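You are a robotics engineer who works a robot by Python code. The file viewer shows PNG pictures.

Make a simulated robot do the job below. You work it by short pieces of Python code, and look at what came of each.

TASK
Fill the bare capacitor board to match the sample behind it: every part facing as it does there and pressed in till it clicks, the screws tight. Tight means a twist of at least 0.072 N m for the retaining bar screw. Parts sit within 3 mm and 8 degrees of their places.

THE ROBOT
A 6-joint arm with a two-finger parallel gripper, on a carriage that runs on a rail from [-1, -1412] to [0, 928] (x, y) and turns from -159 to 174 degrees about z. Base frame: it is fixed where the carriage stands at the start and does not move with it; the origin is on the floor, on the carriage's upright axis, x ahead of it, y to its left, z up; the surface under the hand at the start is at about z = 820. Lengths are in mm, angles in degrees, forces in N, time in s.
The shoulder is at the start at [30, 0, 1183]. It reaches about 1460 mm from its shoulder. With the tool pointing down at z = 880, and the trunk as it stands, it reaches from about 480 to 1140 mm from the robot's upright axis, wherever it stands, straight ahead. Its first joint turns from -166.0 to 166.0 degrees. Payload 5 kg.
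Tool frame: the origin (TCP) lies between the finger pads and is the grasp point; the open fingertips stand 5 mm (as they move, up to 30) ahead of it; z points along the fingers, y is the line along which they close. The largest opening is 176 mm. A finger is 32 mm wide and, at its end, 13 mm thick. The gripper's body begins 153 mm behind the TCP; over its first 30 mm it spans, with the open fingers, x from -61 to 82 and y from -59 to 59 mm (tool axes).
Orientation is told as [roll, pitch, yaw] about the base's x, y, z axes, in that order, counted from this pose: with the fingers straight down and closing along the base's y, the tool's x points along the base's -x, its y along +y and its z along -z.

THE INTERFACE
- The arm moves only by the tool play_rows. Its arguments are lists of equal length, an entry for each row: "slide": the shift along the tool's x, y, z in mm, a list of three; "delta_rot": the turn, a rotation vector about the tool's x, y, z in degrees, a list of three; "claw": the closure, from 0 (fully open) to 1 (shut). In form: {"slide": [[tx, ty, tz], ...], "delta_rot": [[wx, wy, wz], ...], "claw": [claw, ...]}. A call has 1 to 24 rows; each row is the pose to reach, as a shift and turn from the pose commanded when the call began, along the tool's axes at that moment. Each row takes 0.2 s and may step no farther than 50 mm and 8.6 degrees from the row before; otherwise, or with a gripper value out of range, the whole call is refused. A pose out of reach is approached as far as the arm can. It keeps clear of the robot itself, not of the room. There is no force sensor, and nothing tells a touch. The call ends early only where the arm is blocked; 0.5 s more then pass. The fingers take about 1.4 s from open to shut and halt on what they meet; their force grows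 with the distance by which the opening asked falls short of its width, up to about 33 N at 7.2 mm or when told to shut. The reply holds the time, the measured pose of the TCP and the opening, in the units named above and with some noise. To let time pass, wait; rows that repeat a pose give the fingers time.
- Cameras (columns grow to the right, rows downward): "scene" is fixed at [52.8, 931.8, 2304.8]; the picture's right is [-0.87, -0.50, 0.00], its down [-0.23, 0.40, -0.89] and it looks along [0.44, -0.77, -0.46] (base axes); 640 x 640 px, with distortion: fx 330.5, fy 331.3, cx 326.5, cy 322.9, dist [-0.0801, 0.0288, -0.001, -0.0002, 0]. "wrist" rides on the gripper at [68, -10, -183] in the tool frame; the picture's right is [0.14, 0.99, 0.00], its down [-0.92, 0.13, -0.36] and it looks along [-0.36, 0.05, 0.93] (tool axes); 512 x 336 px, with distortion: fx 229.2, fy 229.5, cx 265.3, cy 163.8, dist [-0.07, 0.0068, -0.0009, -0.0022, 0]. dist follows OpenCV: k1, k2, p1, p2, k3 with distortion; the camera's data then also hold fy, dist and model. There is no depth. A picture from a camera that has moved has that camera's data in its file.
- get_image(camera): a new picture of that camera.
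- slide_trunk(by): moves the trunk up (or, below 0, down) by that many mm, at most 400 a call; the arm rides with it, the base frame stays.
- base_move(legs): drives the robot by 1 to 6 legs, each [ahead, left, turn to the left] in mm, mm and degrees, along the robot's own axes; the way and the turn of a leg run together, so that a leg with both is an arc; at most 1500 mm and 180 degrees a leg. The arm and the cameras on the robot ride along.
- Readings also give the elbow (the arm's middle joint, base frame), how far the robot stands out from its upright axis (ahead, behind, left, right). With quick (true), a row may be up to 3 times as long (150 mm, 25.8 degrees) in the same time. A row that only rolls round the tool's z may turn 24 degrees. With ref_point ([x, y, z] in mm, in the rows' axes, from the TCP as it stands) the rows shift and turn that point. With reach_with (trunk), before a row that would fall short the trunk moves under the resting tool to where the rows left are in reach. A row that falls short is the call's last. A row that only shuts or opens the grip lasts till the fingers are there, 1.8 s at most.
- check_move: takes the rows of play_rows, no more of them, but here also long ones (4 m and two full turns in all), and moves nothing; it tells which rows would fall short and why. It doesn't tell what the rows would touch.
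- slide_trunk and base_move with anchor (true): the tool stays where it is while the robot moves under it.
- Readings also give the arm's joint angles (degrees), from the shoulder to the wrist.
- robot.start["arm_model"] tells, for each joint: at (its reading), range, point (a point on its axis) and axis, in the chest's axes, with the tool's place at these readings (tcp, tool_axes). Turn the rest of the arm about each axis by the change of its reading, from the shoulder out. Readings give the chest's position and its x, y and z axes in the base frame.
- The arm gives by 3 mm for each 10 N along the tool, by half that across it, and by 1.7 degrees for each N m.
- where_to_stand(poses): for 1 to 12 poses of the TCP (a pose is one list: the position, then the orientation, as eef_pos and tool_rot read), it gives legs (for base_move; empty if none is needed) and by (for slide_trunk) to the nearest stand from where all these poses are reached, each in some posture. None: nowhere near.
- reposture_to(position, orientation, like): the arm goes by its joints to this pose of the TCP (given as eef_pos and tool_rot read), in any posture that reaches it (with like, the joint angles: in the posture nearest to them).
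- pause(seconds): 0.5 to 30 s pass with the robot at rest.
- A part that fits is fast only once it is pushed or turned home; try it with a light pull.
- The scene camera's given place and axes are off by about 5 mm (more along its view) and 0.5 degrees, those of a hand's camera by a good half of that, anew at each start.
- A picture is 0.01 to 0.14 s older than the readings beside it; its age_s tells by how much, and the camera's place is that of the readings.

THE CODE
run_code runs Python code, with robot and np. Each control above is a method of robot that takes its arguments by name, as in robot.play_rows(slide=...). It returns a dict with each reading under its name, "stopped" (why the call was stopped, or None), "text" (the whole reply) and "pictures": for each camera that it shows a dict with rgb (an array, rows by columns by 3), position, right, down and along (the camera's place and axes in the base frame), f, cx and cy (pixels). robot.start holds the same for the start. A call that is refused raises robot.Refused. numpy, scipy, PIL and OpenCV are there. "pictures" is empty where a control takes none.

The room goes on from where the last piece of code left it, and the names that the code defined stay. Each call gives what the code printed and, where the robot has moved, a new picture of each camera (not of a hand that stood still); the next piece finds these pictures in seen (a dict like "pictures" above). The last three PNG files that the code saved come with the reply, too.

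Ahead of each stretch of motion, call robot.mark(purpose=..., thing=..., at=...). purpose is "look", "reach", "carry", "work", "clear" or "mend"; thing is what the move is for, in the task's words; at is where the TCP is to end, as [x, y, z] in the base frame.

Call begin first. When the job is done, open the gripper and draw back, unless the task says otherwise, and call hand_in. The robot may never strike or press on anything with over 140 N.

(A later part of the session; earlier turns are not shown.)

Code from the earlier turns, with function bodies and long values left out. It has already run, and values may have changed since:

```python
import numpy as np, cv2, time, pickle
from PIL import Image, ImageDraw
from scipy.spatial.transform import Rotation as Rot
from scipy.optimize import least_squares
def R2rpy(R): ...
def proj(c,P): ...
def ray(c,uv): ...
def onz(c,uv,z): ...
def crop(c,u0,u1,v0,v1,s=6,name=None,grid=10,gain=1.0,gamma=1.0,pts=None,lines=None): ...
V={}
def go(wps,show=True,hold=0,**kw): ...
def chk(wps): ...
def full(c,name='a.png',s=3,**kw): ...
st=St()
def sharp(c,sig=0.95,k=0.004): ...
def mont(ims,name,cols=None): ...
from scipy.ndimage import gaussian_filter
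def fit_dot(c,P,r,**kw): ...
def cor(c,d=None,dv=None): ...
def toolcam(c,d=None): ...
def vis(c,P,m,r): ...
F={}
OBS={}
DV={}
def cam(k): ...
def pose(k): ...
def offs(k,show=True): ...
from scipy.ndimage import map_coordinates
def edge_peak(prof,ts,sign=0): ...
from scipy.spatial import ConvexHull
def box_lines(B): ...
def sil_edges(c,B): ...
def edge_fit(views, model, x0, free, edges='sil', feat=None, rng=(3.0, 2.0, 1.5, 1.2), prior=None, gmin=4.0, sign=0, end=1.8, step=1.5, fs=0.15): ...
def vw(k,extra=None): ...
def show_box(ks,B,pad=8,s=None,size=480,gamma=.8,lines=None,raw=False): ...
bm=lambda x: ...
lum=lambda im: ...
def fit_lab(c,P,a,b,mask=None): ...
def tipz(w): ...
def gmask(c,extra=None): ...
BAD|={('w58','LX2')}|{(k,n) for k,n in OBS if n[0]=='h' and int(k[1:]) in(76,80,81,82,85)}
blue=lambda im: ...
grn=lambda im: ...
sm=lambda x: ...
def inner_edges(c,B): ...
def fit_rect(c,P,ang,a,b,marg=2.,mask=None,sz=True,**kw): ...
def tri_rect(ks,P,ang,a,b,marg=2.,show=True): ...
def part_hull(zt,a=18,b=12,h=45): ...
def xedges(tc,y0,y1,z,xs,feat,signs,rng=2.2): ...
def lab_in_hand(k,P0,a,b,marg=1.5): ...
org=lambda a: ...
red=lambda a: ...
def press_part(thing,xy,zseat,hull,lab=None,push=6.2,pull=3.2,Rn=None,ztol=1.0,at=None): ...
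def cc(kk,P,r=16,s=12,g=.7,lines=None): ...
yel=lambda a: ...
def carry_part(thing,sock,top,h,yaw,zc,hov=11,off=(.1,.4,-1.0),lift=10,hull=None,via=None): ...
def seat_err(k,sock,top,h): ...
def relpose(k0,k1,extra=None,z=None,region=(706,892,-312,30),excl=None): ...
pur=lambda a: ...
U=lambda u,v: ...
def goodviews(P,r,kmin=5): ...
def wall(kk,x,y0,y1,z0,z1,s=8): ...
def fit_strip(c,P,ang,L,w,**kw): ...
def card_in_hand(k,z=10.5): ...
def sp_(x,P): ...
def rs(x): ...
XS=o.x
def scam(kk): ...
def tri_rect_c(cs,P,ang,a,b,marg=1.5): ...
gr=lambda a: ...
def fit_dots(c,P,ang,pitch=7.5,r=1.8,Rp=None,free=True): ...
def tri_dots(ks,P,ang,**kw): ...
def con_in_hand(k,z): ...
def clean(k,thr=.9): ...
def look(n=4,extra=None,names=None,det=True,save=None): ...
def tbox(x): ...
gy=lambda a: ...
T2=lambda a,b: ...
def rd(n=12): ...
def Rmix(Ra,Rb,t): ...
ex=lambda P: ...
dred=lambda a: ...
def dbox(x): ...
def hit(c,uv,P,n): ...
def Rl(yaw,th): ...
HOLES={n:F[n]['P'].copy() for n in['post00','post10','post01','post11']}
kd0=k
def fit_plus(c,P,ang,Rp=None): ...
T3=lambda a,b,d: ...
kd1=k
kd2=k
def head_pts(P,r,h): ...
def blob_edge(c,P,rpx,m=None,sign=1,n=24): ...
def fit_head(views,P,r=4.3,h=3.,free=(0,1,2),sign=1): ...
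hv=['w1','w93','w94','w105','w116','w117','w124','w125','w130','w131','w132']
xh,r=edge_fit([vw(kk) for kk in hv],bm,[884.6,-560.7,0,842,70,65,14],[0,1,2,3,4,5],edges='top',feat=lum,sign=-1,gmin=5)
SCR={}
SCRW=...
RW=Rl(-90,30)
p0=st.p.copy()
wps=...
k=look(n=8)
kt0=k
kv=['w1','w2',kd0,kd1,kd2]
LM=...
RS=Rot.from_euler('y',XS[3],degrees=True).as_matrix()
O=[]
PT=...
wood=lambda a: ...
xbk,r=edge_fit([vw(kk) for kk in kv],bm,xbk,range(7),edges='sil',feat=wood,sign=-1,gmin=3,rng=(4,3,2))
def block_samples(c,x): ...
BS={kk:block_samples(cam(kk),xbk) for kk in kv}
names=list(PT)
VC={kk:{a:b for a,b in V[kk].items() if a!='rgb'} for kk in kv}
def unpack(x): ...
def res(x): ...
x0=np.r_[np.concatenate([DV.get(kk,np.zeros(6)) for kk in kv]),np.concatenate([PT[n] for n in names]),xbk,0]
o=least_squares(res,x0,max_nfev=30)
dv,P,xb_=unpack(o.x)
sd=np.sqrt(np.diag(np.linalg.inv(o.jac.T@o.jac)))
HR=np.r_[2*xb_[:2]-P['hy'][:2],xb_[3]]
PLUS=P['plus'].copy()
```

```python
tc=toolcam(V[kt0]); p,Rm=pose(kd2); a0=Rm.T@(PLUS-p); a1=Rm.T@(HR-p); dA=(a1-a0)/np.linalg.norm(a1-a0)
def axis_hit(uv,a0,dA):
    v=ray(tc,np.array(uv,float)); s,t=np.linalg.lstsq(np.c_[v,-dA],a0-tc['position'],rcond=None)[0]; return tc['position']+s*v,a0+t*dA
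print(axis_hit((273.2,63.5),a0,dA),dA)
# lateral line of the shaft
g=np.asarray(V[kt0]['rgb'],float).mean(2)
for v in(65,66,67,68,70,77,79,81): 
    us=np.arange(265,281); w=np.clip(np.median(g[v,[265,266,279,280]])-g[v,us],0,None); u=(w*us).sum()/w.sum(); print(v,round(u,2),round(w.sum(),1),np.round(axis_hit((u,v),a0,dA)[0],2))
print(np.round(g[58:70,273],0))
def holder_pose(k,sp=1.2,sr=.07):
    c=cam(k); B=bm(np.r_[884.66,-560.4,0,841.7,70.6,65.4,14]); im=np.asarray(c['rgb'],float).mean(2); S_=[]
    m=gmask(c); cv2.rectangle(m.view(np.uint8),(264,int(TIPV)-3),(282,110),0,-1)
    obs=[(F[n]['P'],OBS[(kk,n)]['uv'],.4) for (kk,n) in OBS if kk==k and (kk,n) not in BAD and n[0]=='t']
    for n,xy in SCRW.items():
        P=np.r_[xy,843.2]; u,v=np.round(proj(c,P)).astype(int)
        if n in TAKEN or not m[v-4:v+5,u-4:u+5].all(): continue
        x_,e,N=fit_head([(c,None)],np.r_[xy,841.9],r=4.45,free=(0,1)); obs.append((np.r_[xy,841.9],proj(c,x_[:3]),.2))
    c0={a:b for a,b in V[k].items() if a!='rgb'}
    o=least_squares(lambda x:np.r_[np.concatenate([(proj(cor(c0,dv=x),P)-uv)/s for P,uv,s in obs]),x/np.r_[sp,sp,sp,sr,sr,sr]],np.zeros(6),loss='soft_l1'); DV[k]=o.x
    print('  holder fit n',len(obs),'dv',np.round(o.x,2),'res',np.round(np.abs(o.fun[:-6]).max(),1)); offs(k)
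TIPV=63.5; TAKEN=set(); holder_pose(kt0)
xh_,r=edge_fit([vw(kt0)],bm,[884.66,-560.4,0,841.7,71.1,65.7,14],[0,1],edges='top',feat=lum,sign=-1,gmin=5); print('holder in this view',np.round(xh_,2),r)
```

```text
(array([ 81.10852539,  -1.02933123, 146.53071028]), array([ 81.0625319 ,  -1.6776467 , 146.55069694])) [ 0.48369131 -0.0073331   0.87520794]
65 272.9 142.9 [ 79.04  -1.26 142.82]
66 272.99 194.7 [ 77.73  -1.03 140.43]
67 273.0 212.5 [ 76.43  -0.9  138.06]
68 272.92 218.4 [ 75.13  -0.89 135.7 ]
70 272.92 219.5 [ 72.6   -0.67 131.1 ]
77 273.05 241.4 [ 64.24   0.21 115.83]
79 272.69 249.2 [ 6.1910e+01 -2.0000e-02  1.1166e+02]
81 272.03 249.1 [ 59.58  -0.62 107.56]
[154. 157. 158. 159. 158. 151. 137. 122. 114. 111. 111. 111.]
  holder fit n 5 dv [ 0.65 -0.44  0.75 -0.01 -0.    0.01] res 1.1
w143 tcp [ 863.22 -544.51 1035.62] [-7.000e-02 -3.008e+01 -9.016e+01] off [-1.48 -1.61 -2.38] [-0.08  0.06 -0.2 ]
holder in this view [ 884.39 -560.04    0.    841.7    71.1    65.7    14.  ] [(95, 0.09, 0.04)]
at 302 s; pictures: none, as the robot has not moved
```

```python
dA=np.array([.4837,-.005,.8752]); dA/=np.linalg.norm(dA); TIP=axis_hit((273.25,63.1),a0,(a1-a0)/np.linalg.norm(a1-a0))[0]; print(TIP,np.linalg.norm(TIP))
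def upright(R): 
    d=R@dA; ax=np.cross(d,[0,0,-1.]); return Rot.from_rotvec(ax/np.linalg.norm(ax)*np.arcsin(np.linalg.norm(ax))).as_matrix()@R
RW=upright(Rl(-90,29)); print(R2rpy(RW))
def tipw(k): p,R=pose(k); return p+R@TIP
def cmd_for(tip,R=None): return np.array(tip,float)-(RW if R is None else R)@TIP
def tip_off(k): o=tipw(k)-(V[k]['cmd']+V[k]['cmdR']@TIP); print('  tip',np.round(tipw(k),2),'off',np.round(o,2)); return o
o=tip_off(kt0)
S=np.r_[SCRW['s01'],845.]; q=cmd_for(S+[0,0,5]-np.array([-.8,-.8,-1.5]))
robot.mark(purpose='reach',thing='screw 1',at=cmd_for(S-[0,0,2]).round(1).tolist())
go([dict(p=q,R=RW,v=7)],acc=5)
TAKEN={'s01'}; TIPV=45
k=look(n=8); holder_pose(k); o=tip_off(k)
def tipview(k,pts=None,r=(255,295,45,85),s=20,g=.8): return crop(sharp(cam(k),.9,.02),*r,s=s,grid=5,gamma=g,pts=pts)
mont([tipview(k,[S,S-[0,0,3.2],tipw(k)]),tipview(k)],'a.png',2)
```

```text
[ 81.6617899   -1.00898749 147.52695823] 168.6234544423921
[  0.32732608 -28.9278776  -90.15851098]
  tip [ 862.02 -547.79  867.03] off [-1.67 -1.85 -2.37]
t 303.4 cmd [ 865.6 -542.2 1020.1] [  0.3 -28.9 -90.2] | meas [865.8, -542.5, 1019.5] [0.2, -29.0, -90.3] d [ 0.2 -0.3 -0.6] w 41.7 j [-4.3, 43.7, 0.0, 93.0, -37.7, 52.3, 120.5] 
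w144 n 2 dv [-0.02 -0.31  0.07 -0.02  0.    0.01] sd [0.41 0.45 0.52] rms 0.13 []
w144 tcp [ 864.81 -543.32 1019.73] [  0.24 -29.14 -90.38] off [-0.81 -1.11 -0.4 ] [-0.22  0.08 -0.26]
  holder fit n 4 dv [-0.25 -0.2  -0.45 -0.01  0.01  0.03] res 1.0
w144 tcp [ 864.58 -543.21 1019.2 ] [  0.23 -29.14 -90.36] off [-1.04 -1.   -0.92] [-0.21  0.08 -0.24]
  tip [ 864.17 -543.71  850.58] off [-1.29 -1.61 -0.92]
at 303 s; pictures: scene, wrist, a.png
```

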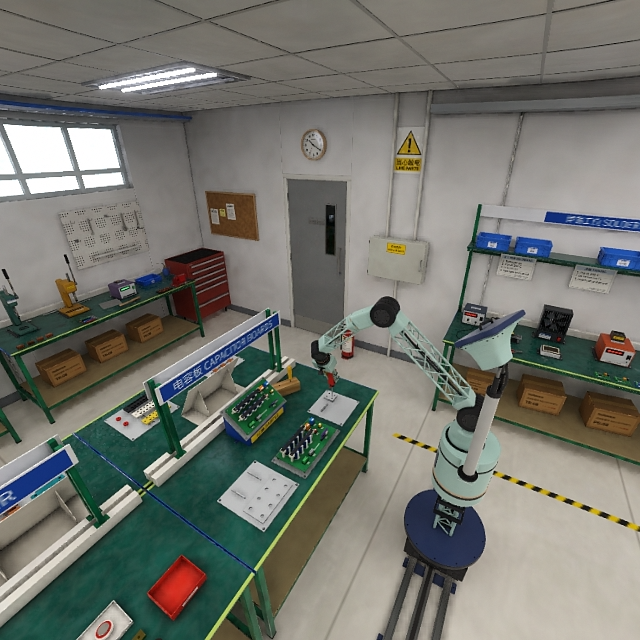

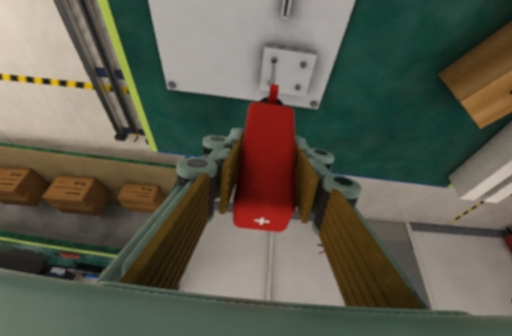

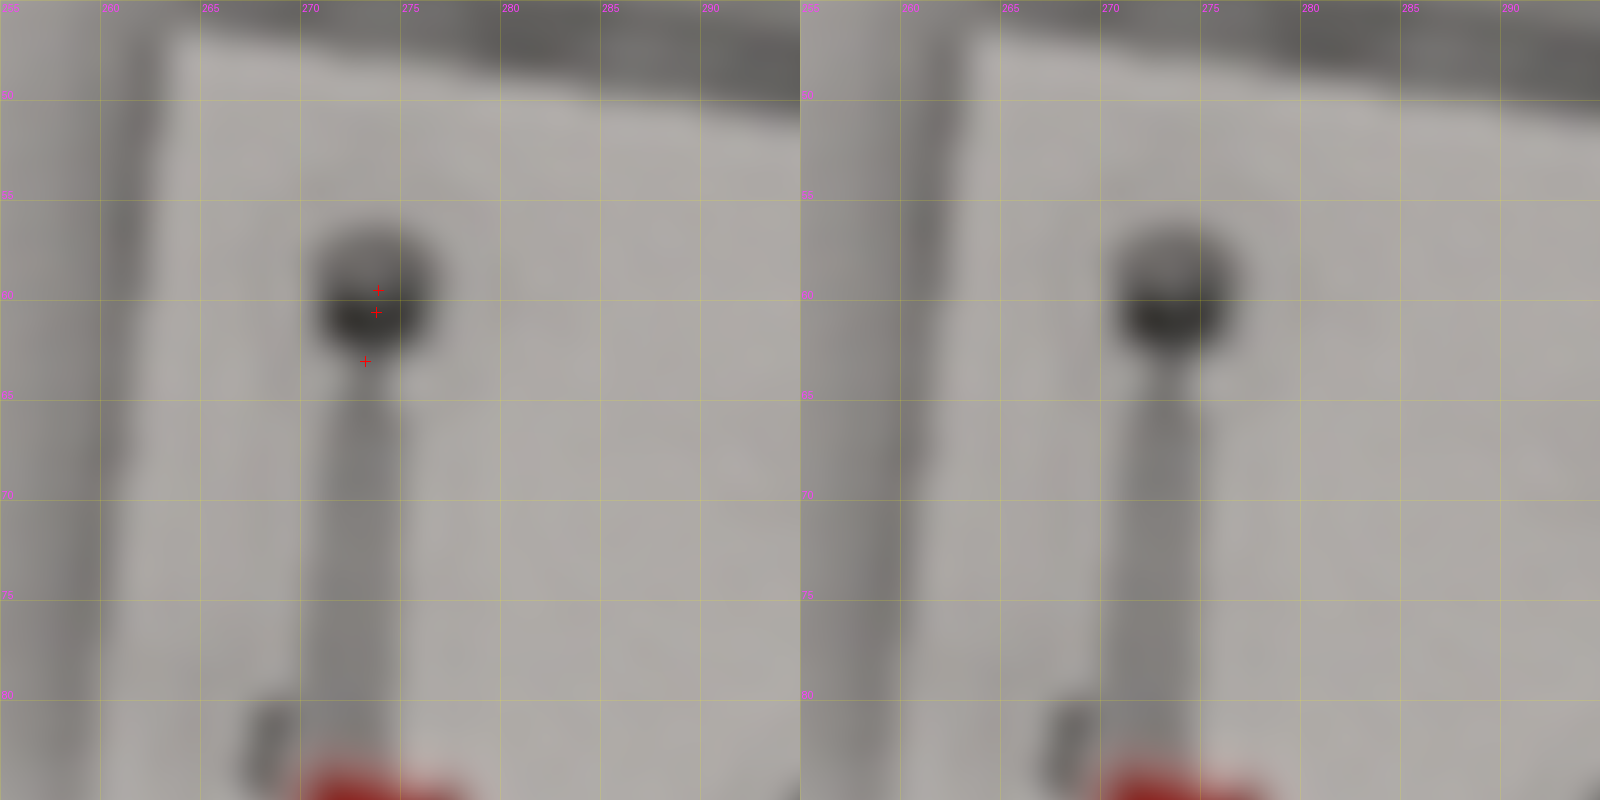

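```python
robot.mark(purpose='reach',thing='screw 1',at=cmd_for(S-[0,0,2]).round(1).tolist())
xy=st.p[:2]+[.2,.85]
go([dict(p=np.r_[xy,st.p[2]-2],v=3,r=.5),dict(p=np.r_[xy,st.p[2]-9],v=3)],acc=4)
fr=[robot.get_image(camera='wrist')['pictures']['wrist'] for _ in range(3)]
k=look(n=6); holder_pose(k); o=tip_off(k)
def plus_in_hand(k):
    Rp=np.c_[np.cross([0,1.,0],-dA)/np.linalg.norm(np.cross([0,1.,0],-dA)),[0,1.,0],-dA]; Rp[:,1]=np.cross(Rp[:,2],Rp[:,0])
    o=fit_plus(toolcam(V[k]),a0,0,Rp=Rp); print('  plus uv',np.round(o['uv'],2)); return o['uv']
plus_in_hand(kt0); plus_in_hand(k)
mont([tipview(k,[S,S-[0,0,3.2],tipw(k)],r=(245,305,45,115),s=12),tipview(k,r=(245,305,45,115),s=12)],'a.png',2)
```

```text
t 304.7 cmd [ 865.8 -541.4 1011.1] [  0.3 -28.9 -90.2] | meas [866.7, -542.5, 1010.0] [0.2, -29.0, -90.3] d [ 0.9 -1.1 -1.1] w 41.7 j [-4.3, 44.3, 0.0, 93.1, -38.1, 51.7, 121.0] 
w145 n 2 dv [ 0.01 -0.45  0.09 -0.02  0.    0.01] sd [0.41 0.45 0.51] rms 0.2 []
w145 tcp [ 866.03 -543.86 1009.91] [  0.21 -29.1  -90.45] off [ 0.21 -2.5  -1.22] [-0.17  0.11 -0.35]
  holder fit n 4 dv [-0.28 -0.27 -0.52 -0.01  0.01  0.02] res 1.4
w145 tcp [ 865.74 -543.69 1009.3 ] [  0.2  -29.09 -90.44] off [-0.08 -2.32 -1.83] [-0.16  0.11 -0.34]
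  tip [ 865.24 -544.04  840.67] off [-0.42 -2.79 -1.83]
  plus uv [261.26 220.66]
  plus uv [261.28 220.65]
at 305 s; pictures: scene, wrist, a.png
```

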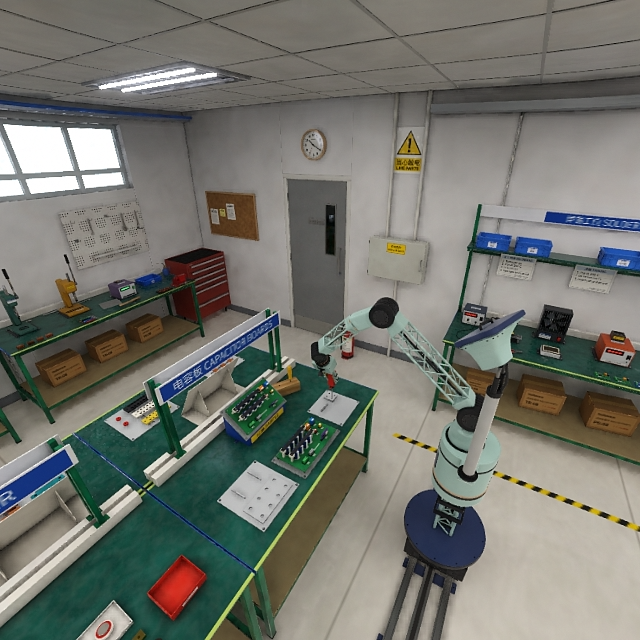

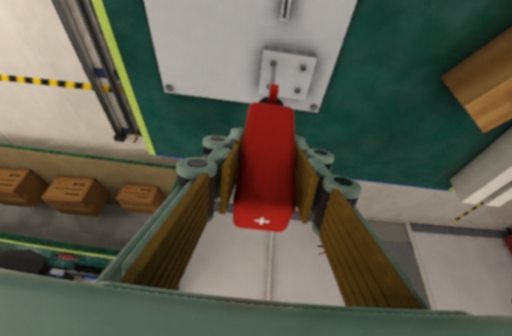

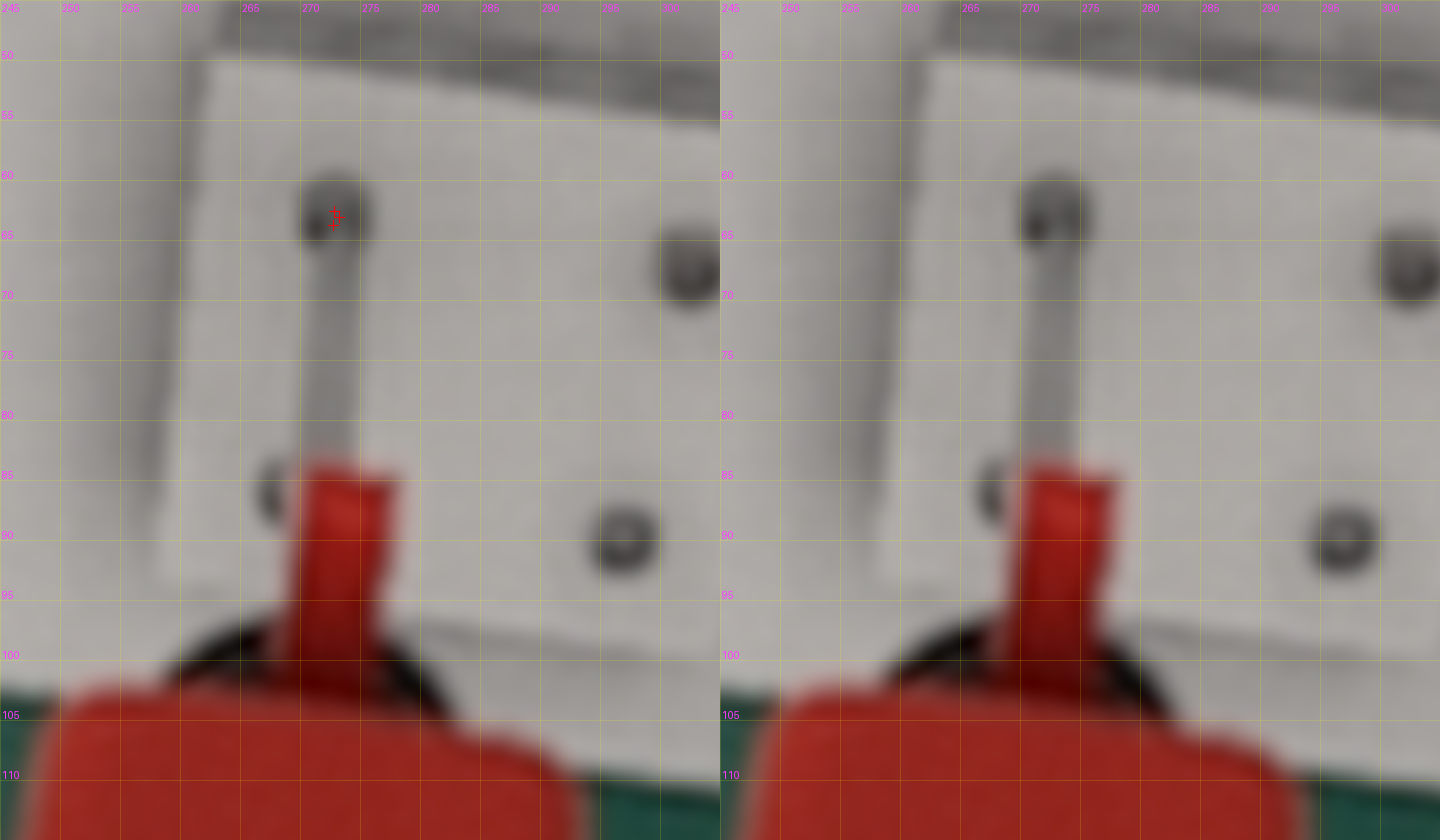

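```python
k5=k
go([dict(p=st.p+[-.4,0,-3.2],v=2)],acc=4)
fr=[robot.get_image(camera='wrist')['pictures']['wrist'] for _ in range(3)]
k=look(n=6); holder_pose(k); o=tip_off(k); plus_in_hand(k)
mont([crop(sharp(c,.9,.02),245,305,45,115,s=9,grid=0,gamma=.8) for c in(V[k5],fr[0],V[k])],'a.png',3)
```

```text
t 305.6 cmd [ 865.4 -541.4 1007.9] [  0.3 -28.9 -90.2] | meas [864.8, -543.4, 1008.2] [0.3, -29.0, -90.3] d [-0.6 -2.   0.3] w 41.7 j [-4.3, 44.3, 0.0, 93.4, -38.3, 51.4, 121.3] 
w146 n 2 dv [ 0.15 -0.89  0.55 -0.05 -0.    0.01] sd [0.4  0.47 0.52] rms 0.4 [('t00', [0.1, 0.7])]
w146 tcp [ 864.21 -543.69 1006.87] [  0.34 -29.08 -90.44] off [-1.22 -2.33 -1.05] [-0.15 -0.01 -0.28]
  holder fit n 4 dv [ 0.33 -0.93  0.72 -0.02  0.01  0.01] res 1.6
w146 tcp [ 864.39 -543.73 1007.04] [  0.33 -29.05 -90.44] off [-1.04 -2.37 -0.89] [-0.12 -0.   -0.28]
  tip [ 864.23 -543.97  838.41] off [-1.03 -2.72 -0.89]
  plus uv [261.29 220.64]
at 306 s; pictures: scene, wrist, a.png
```

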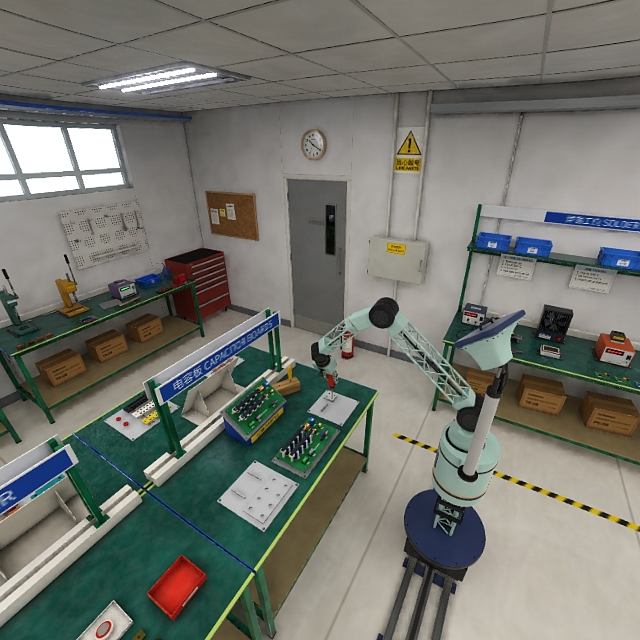

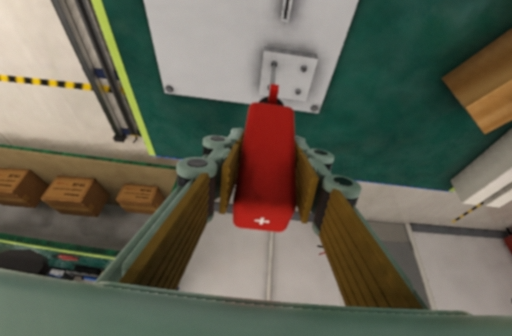

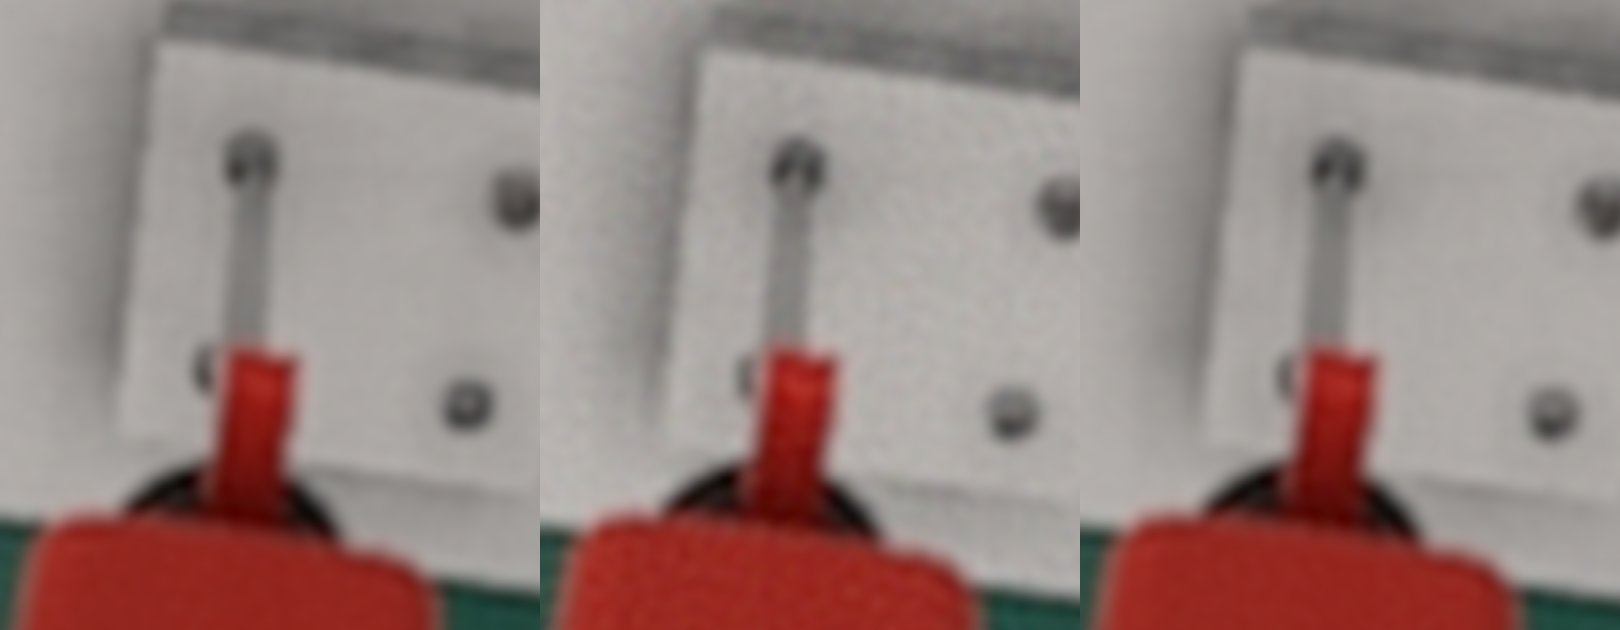

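```python
def flag_state(c):
    im=np.asarray(c['rgb'],float); r=(im[...,0]-im[...,1])
    sub=r[78:101,240:305]; w=np.clip(sub-25,0,None); 
    vs=np.arange(80,90,.05); e=edge_peak(np.mean([map_coordinates(r,[vs,np.full_like(vs,u)],order=3) for u in(273,274,275)],0),vs,1)
    return np.round([e[0],e[1],(w.sum(0)*np.arange(240,305)).sum()/max(w.sum(),1),w.sum()],2)
for kk in[kd2,kt0,'w144',k5,k]: print(kk,flag_state(V[kk]))
FL=a0+dA*(1048.3-929.8)+np.array([dA[2],0,-dA[0]])*33; print(proj(tc,FL),proj(tc,FL-dA)-proj(tc,FL))
g=lambda kk:np.asarray(V[kk]['rgb'],float).mean(2)
for kk in[kt0,'w144',k5,k]: print(kk,np.round(g(kk)[56:72,273]).astype(int))
```

```text
w142 [8.4050e+01 2.1080e+01 2.7261e+02 2.8215e+04]
w143 [  84.1    29.12  273.3  8470.25]
w144 [  84.17   27.36  273.21 8053.5 ]
w145 [  84.12   27.48  273.28 7958.  ]
w146 [  84.11   28.64  273.21 8296.83]
[274.10809294  84.13032569] [-0.03672971  0.58622697]
w143 [148 151 154 157 158 159 158 151 137 122 114 111 111 111 111 113]
w144 [126 105  89  74  58  51  64  88 103 106 105 106 107 107 109 110]
w145 [137 135 130 116  96  82  71  66  67  77  87  93  96  98 101 103]
w146 [142 140 139 132 113  90  73  62  62  73  84  90  94  96  99 102]
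at 306 s; pictures: none, as the robot has not moved
```

```python
k6=k
go([dict(p=st.p+[0,-.3,-3.0],v=2)],acc=4)
fr=[robot.get_image(camera='wrist')['pictures']['wrist'] for _ in range(3)]
k=look(n=6); holder_pose(k); o=tip_off(k); plus_in_hand(k); print([flag_state(c).tolist() for c in fr+[V[k]]])
mont([crop(sharp(c,.9,.02),245,305,45,115,s=9,grid=0,gamma=.8) for c in(V[k6],fr[0],V[k])],'a.png',3)
```

```text
t 306.6 cmd [ 865.4 -541.7 1004.9] [  0.3 -28.9 -90.2] | meas [865.3, -541.6, 1007.6] [0.3, -29.0, -90.2] d [-0.1  0.1  2.7] w 41.7 j [-4.4, 44.5, 0.0, 93.2, -38.3, 51.5, 121.3] 
w147 n 2 dv [ 0.12 -0.21  0.2  -0.01 -0.01  0.  ] sd [0.4  0.45 0.51] rms 0.09 []
w147 tcp [ 865.18 -543.22 1006.93] [  0.33 -29.16 -90.23] off [-0.25 -1.56  2.01] [-0.24 -0.   -0.07]
  holder fit n 4 dv [ 0.38  0.23  0.29 -0.    0.    0.01] res 0.8
w147 tcp [ 865.43 -542.78 1007.02] [  0.32 -29.16 -90.22] off [ 0.   -1.12  2.1 ] [-0.23  0.01 -0.06]
  tip [ 865.24 -543.34  838.4 ] off [-0.02 -1.79  2.1 ]
  plus uv [261.29 220.65]
[[84.17, 29.23, 273.2, 8679.0], [84.22, 27.07, 273.19, 7576.0], [84.19, 30.58, 273.2, 9051.0], [84.13, 28.56, 273.22, 8409.33]]
at 307 s; pictures: scene, wrist, a.png
```

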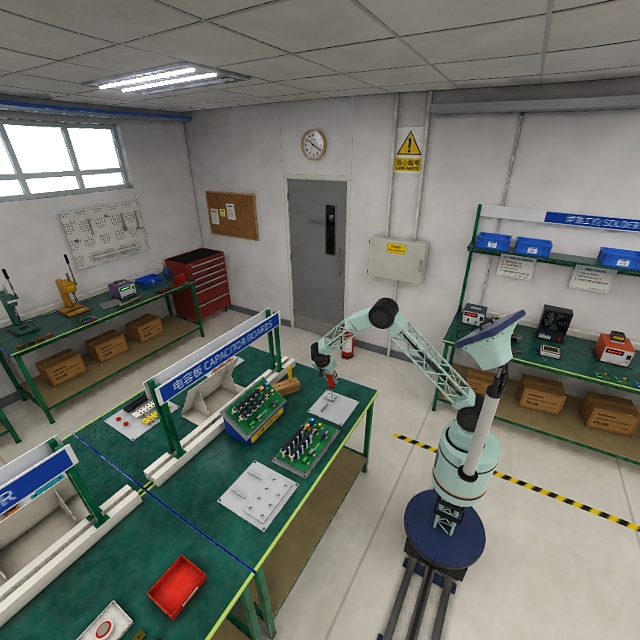

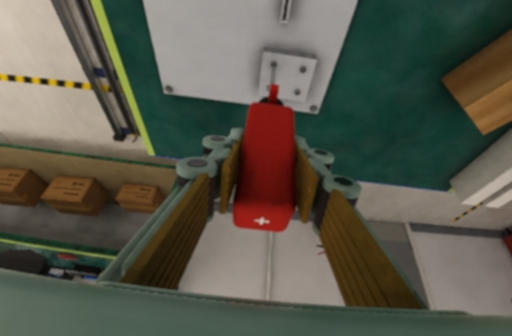

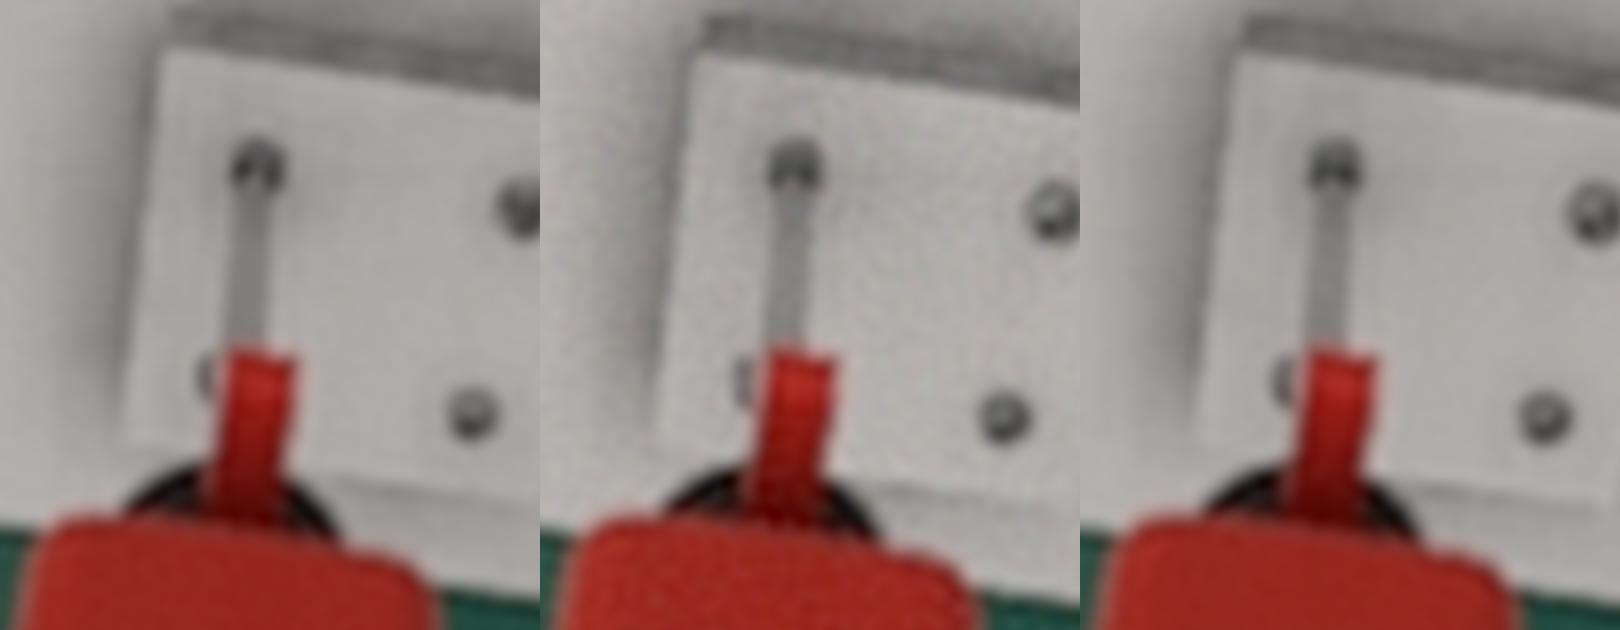

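```python
kp=k
def head_fit_tool(k,P0):
    # silhouette of the head on the bit, leaving out the shaft side
    c=cam(k); m=np.ones((336,512),bool); m[66:,266:280]=False
    x_,e,N=fit_head([(c,m)],P0,r=4.45,free=(0,1)); return x_,e,N
for kk in(k5,k6,kp):
    x_,e,N=head_fit_tool(kk,np.r_[SCRW['s01'],841.7]); p,R=pose(kk); print(kk,np.round(x_[:3],2),e,N,'tool',np.round(R.T@(x_[:3]-p),2))
HEAD=R.T@(x_[:3]-p); print('along',HEAD@dA,'off axis of old tip',np.round(HEAD-TIP-dA*((HEAD-TIP)@dA),2))
def head_cmd(P,R=None): return np.array(P,float)-(RW if R is None else R)@HEAD
def headw(k): p,R=pose(k); return p+R@HEAD
HOLE=np.r_[HOLES['post10'][:2],908.3]
robot.mark(purpose='carry',thing='screw 1',at=head_cmd(HOLE+[0,0,6]).round(1).tolist())
go([dict(p=st.p+[0,0,22],v=6,r=1),dict(p=st.p+[0,0,45],v=14)],acc=6)
k=look(n=8); holder_pose(k); ku=k
mont([crop(sharp(V[kk],.9,.02),250,300,35,95,s=14,grid=5,gamma=.8) for kk in(kp,k)],'a.png',2)
```

```text
w145 [ 864.85 -543.4   841.7 ] 0.12 15 tool [ 81.72  -1.4  146.32]
w146 [ 864.9  -543.31  841.7 ] 0.1 13 tool [ 80.65  -0.33 144.34]
w147 [ 865.54 -543.05  841.7 ] 0.1 13 tool [ 80.31  -0.69 144.5 ]
along 165.32201490975024 off axis of old tip [ 0.24  0.3  -0.13]
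t 308.6 cmd [ 865.4 -541.7 1049.9] [  0.3 -28.9 -90.2] | meas [867.2, -542.7, 1049.0] [0.1, -29.0, -90.2] d [ 1.8 -1.  -0.9] w 41.7 j [-4.3, 42.1, 0.0, 91.9, -36.5, 54.4, 118.5] 
w148 n 2 dv [ 0.56 -0.88  0.51 -0.05 -0.03  0.02] sd [0.43 0.5  0.55] rms 0.55 [('t00', [0.1, 0.9]), ('t10', [0.2, 0.6])]
w148 tcp [ 865.62 -543.68 1048.6 ] [  0.27 -29.04 -90.41] off [ 0.19 -2.02 -1.32] [-0.11  0.05 -0.28]
  holder fit n 4 dv [ 0.99 -1.06  0.83 -0.02 -0.    0.02] res 1.9
w148 tcp [ 866.05 -543.86 1048.92] [  0.24 -29.01 -90.4 ] off [ 0.62 -2.2  -1.01] [-0.08  0.07 -0.28]
at 309 s; pictures: scene, wrist, a.png
```

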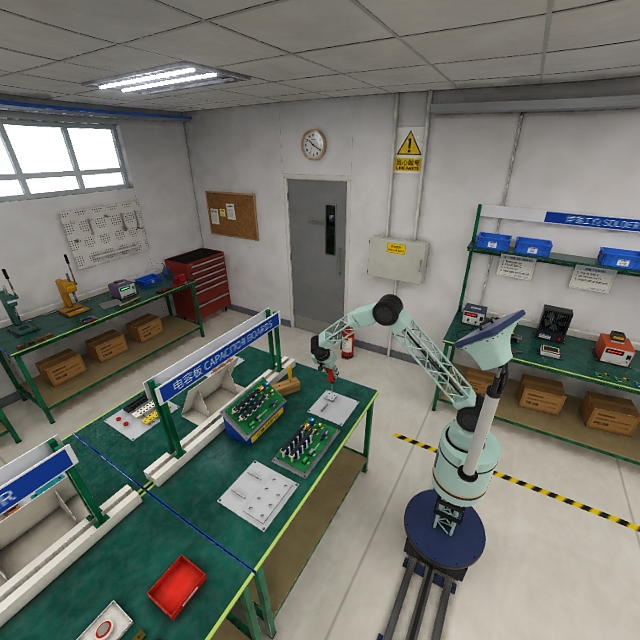

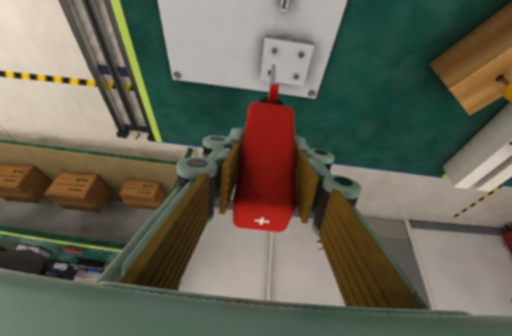

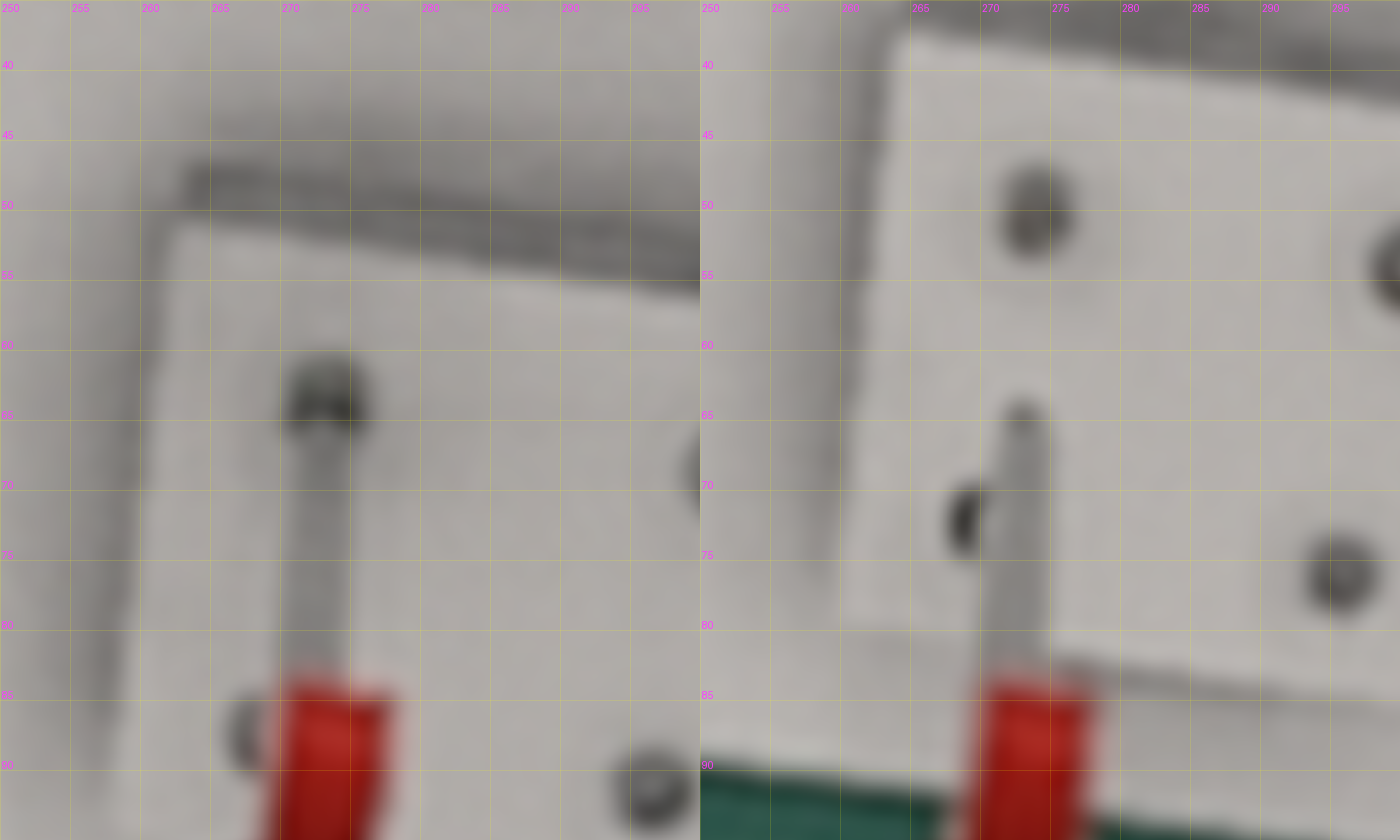

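```python
k=look(n=16); holder_pose(k); ku=k
ims=[]
for kk in(kt0,ku):
    c=cam(kk)
    for n in('s01','s11','s10'):
        P=np.r_[SCRW[n],841.7]; u,v=proj(c,P); H_=head_pts(P,4.45,3.)
        ims.append(crop(sharp(c,.9,.015),u-8,u+8,v-7,v+9,s=30,grid=0,gamma=.9,lines=[H_[:24],H_[48:]]))
        x_,e,N=fit_head([(c,None)],P,r=4.45,free=(0,1,3,4)); print(kk,n,np.round(x_-np.r_[P,0,0],2),e)
mont(ims,'a.png',3)
```

```text
w149 n 2 dv [ 0.55 -0.88  0.51 -0.05 -0.03  0.02] sd [0.43 0.5  0.55] rms 0.55 [('t00', [0.1, 0.9]), ('t10', [0.2, 0.6])]
w149 tcp [ 865.61 -543.68 1048.6 ] [  0.27 -29.04 -90.41] off [ 0.18 -2.02 -1.32] [-0.11  0.05 -0.28]
  holder fit n 4 dv [ 0.98 -1.06  0.83 -0.02 -0.    0.02] res 1.9
w149 tcp [ 866.04 -543.86 1048.91] [  0.24 -29.01 -90.4 ] off [ 0.62 -2.2  -1.01] [-0.08  0.07 -0.28]
w143 s01 [-0.06 -0.15  0.    4.12  3.02] 0.03
w143 s11 [ 0.11 -0.    0.    4.19  4.  ] 0.07
w143 s10 [-0.2   0.01  0.    4.15  5.22] 0.03
w149 s01 [ 0.67 -0.08  0.    3.83  6.28] 0.04
w149 s11 [-0.   -0.19  0.    4.37  2.48] 0.03
w149 s10 [-0.03 -0.11  0.    4.18  4.44] 0.02
at 309 s; pictures: a.png
```

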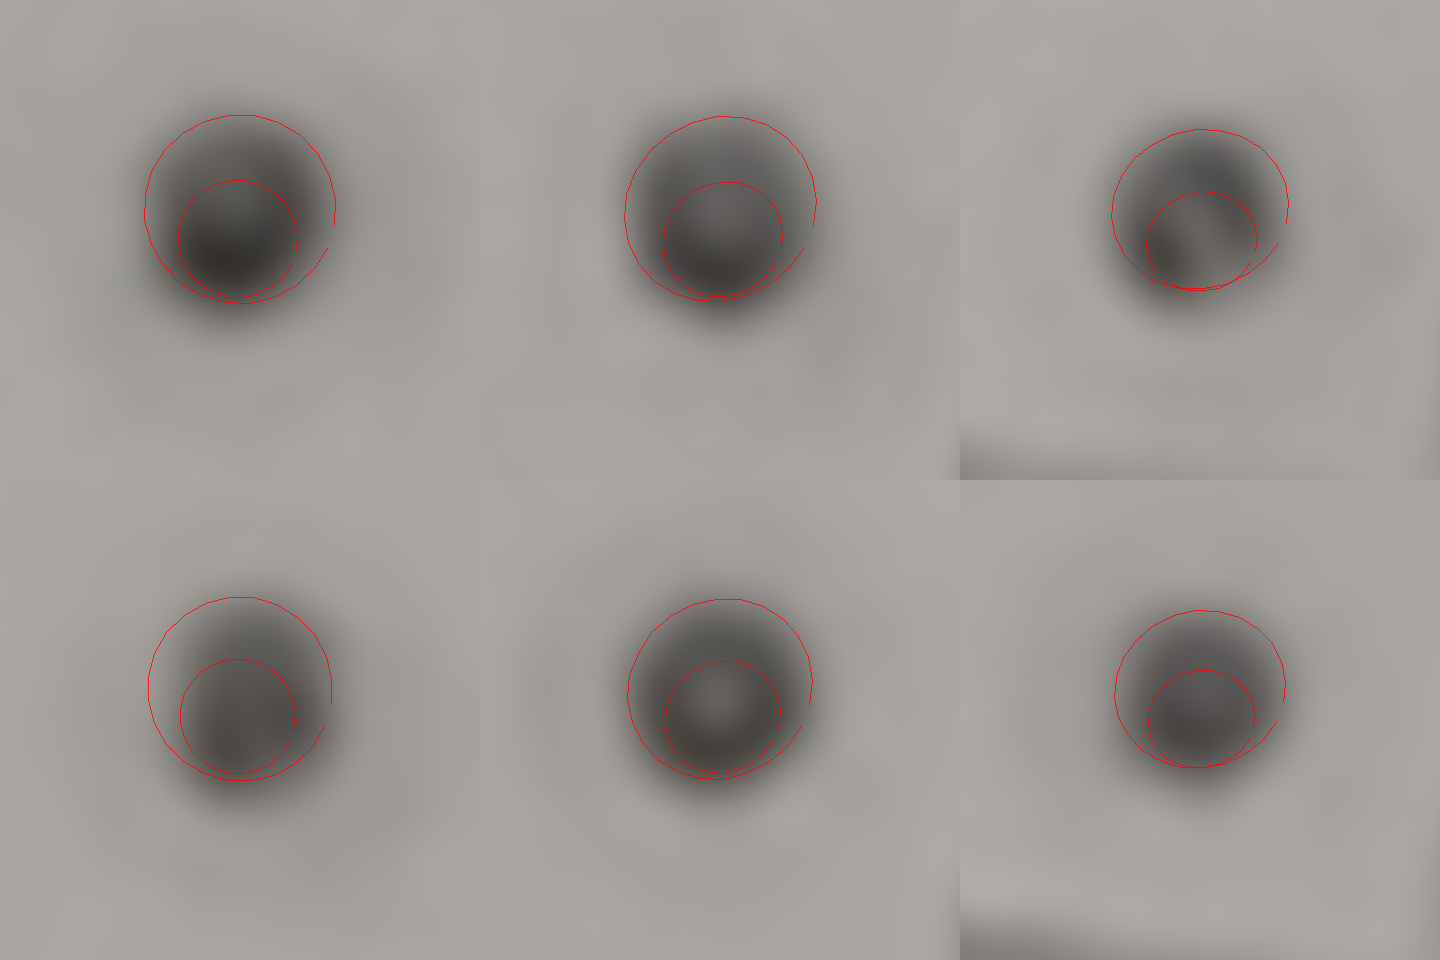

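```python
def lin(c): return (np.clip(np.asarray(c['rgb'],float),0,255)/255)**2.2
def rl(c,it=30,s=.95):
    from scipy.ndimage import zoom
    im=lin(c).mean(2); S=4; sub=im[40:95,255:292]; est=zoom(sub,S,order=1,grid_mode=True,mode='nearest')
    for _ in range(it):
        pred=gaussian_filter(est,s*S,mode='nearest').reshape(55,S,37,S).mean((1,3)); ratio=np.kron(sub/np.maximum(pred,1e-4),np.ones((S,S))); est*=gaussian_filter(ratio,s*S,mode='nearest')
    I=Image.fromarray(np.clip(255*(est*2.2)**(1/1.6),0,255).astype(np.uint8)).resize((37*11,55*11),Image.BICUBIC).convert('RGB'); D=ImageDraw.Draw(I,'RGBA')
    for v in range(45,95,5): D.line([(0,(v-39.5)*11),(30,(v-39.5)*11)],fill=(255,0,0,255)); D.text((32,(v-39.5)*11-6),str(v),fill=(255,0,0,255))
    return I
mont([rl(V[kk],60) for kk in(kt0,ku,'w144',k5,k6,kp)],'a.png',4)
for L in(158,160,162,164,166,168): print(L,np.round(proj(tc,HEAD+dA*(L-HEAD@dA)),2))
```

```text
158 [273.22  66.76]
160 [273.28  66.02]
162 [273.33  65.3 ]
164 [273.38  64.58]
166 [273.44  63.86]
168 [273.49  63.15]
at 309 s; pictures: a.png
```

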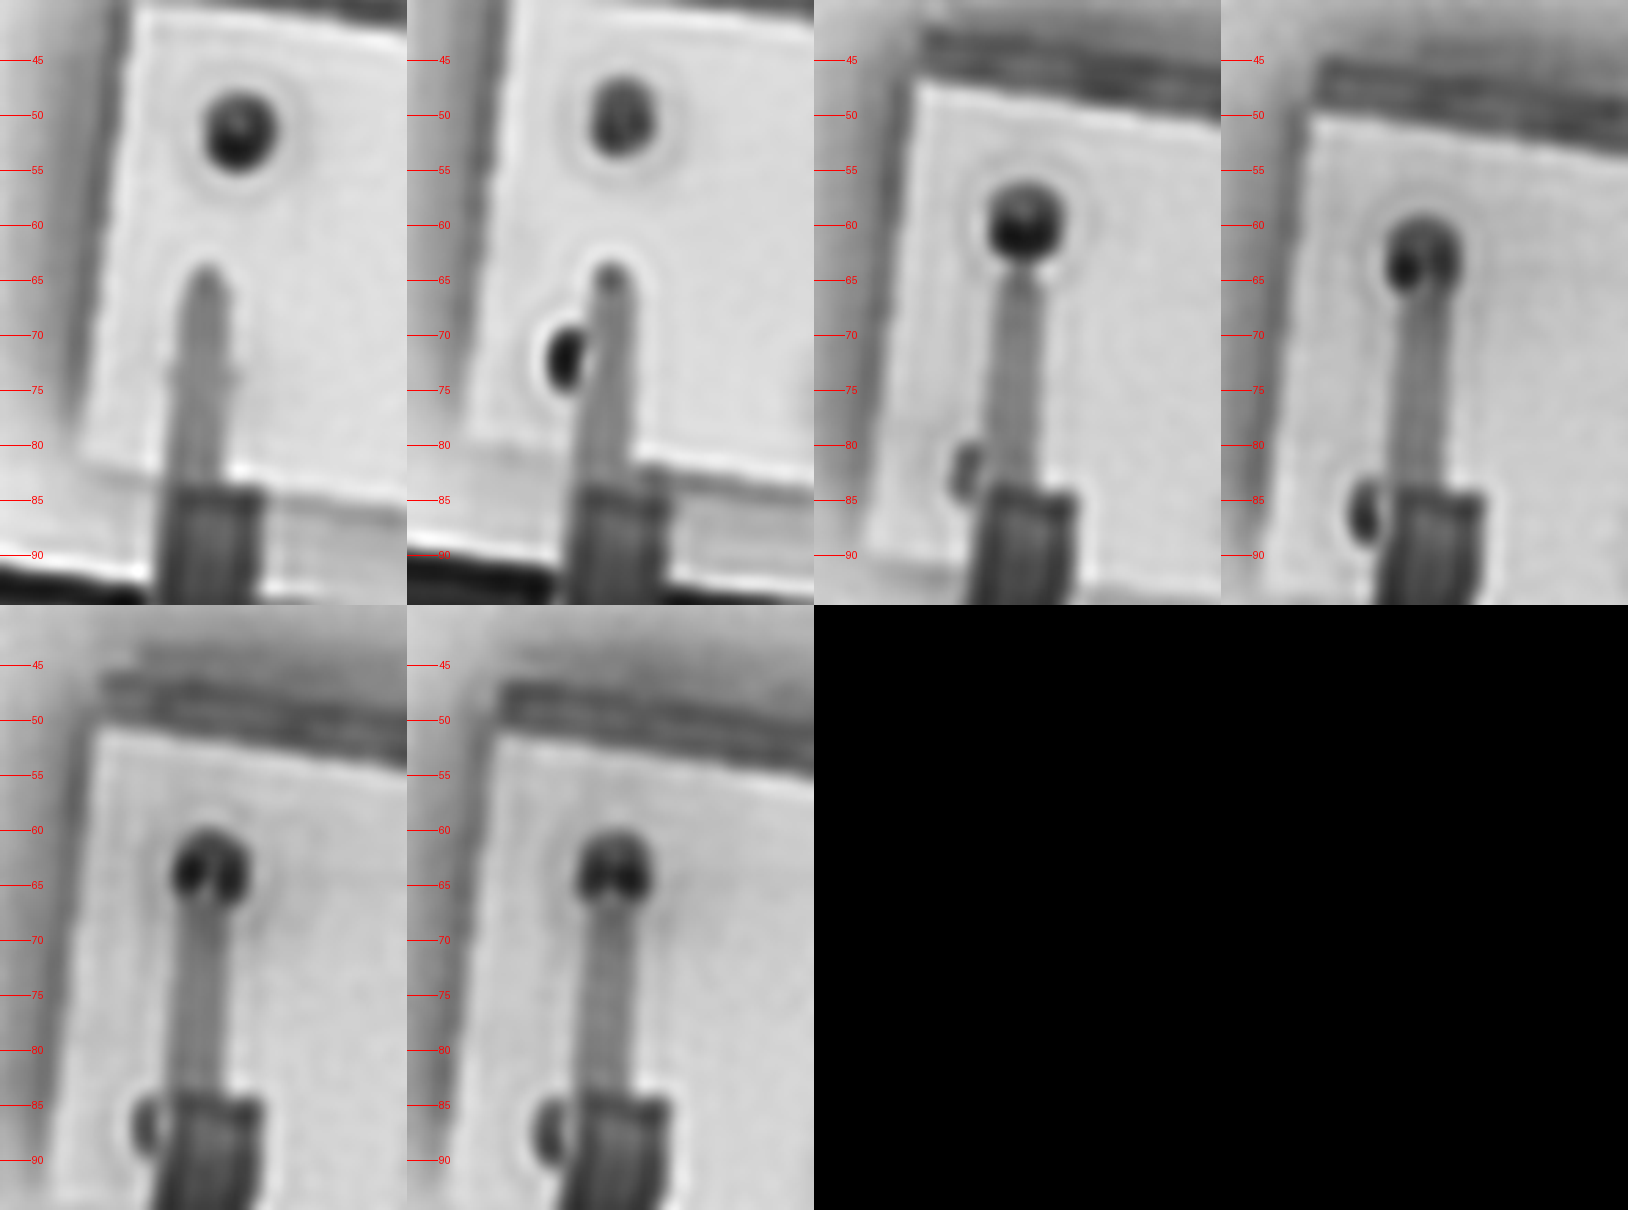

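```python
def head_off(k):
    h=headw(k); o=h-(V[k]['cmd']+V[k]['cmdR']@HEAD); print('  head point',np.round(h,2),'off',np.round(o,2)); return h,o
for kk in('w144',k5,k6,kp,ku): head_off(kk)
robot.mark(purpose='mend',thing='screw 1',at=head_cmd([864.9,-542.9,841.7]).round(1).tolist())
q=head_cmd(np.array([865.0,-542.9,841.7+5])-[-.2,-2.1,-1.2])
go([dict(p=q+[0,0,8],v=14,r=1),dict(p=q,v=5)],acc=6)
k=look(n=6); holder_pose(k); h,o=head_off(k)
mont([crop(sharp(V[k],.9,.02),250,300,35,95,s=14,grid=5,gamma=.8)],'a.png',1)
```

```text
head point [ 864.48 -543.42  853.88] off [-1.28 -1.6  -0.92]
  head point [ 865.55 -543.75  843.97] off [-0.41 -2.78 -1.83]
  head point [ 864.53 -543.69  841.72] off [-1.03 -2.72 -0.89]
  head point [ 865.54 -543.05  841.7 ] off [-0.02 -1.78  2.1 ]
  head point [ 865.97 -543.7   883.59] off [ 0.4  -2.43 -1.01]
t 310.2 cmd [ 865.1 -541.2 1013.2] [  0.3 -28.9 -90.2] | meas [865.8, -541.1, 1009.6] [0.3, -29.2, -90.4] d [ 0.7  0.1 -3.6] w 41.7 j [-4.5, 44.2, 0.0, 93.0, -38.0, 51.9, 121.1] 
w150 n 1 dv [-0.3  -0.53  0.29 -0.03  0.01 -0.01] sd [0.48 0.53 0.57] rms 0.47 [('t10', [-0.3, 0.6])]
w150 tcp [ 865.54 -540.22 1011.81] [  0.23 -29.14 -90.47] off [ 0.48  0.97 -1.42] [-0.21  0.08 -0.36]
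  holder fit n 3 dv [-0.54 -1.35  0.28 -0.01  0.   -0.  ] res 0.6
w150 tcp [ 865.3  -541.04 1011.8 ] [  0.24 -29.12 -90.46] off [ 0.24  0.15 -1.42] [-0.19  0.08 -0.35]
  head point [ 865.21 -541.21  846.48] off [ 0.01 -0.41 -1.42]
at 310 s; pictures: scene, wrist, a.png
```

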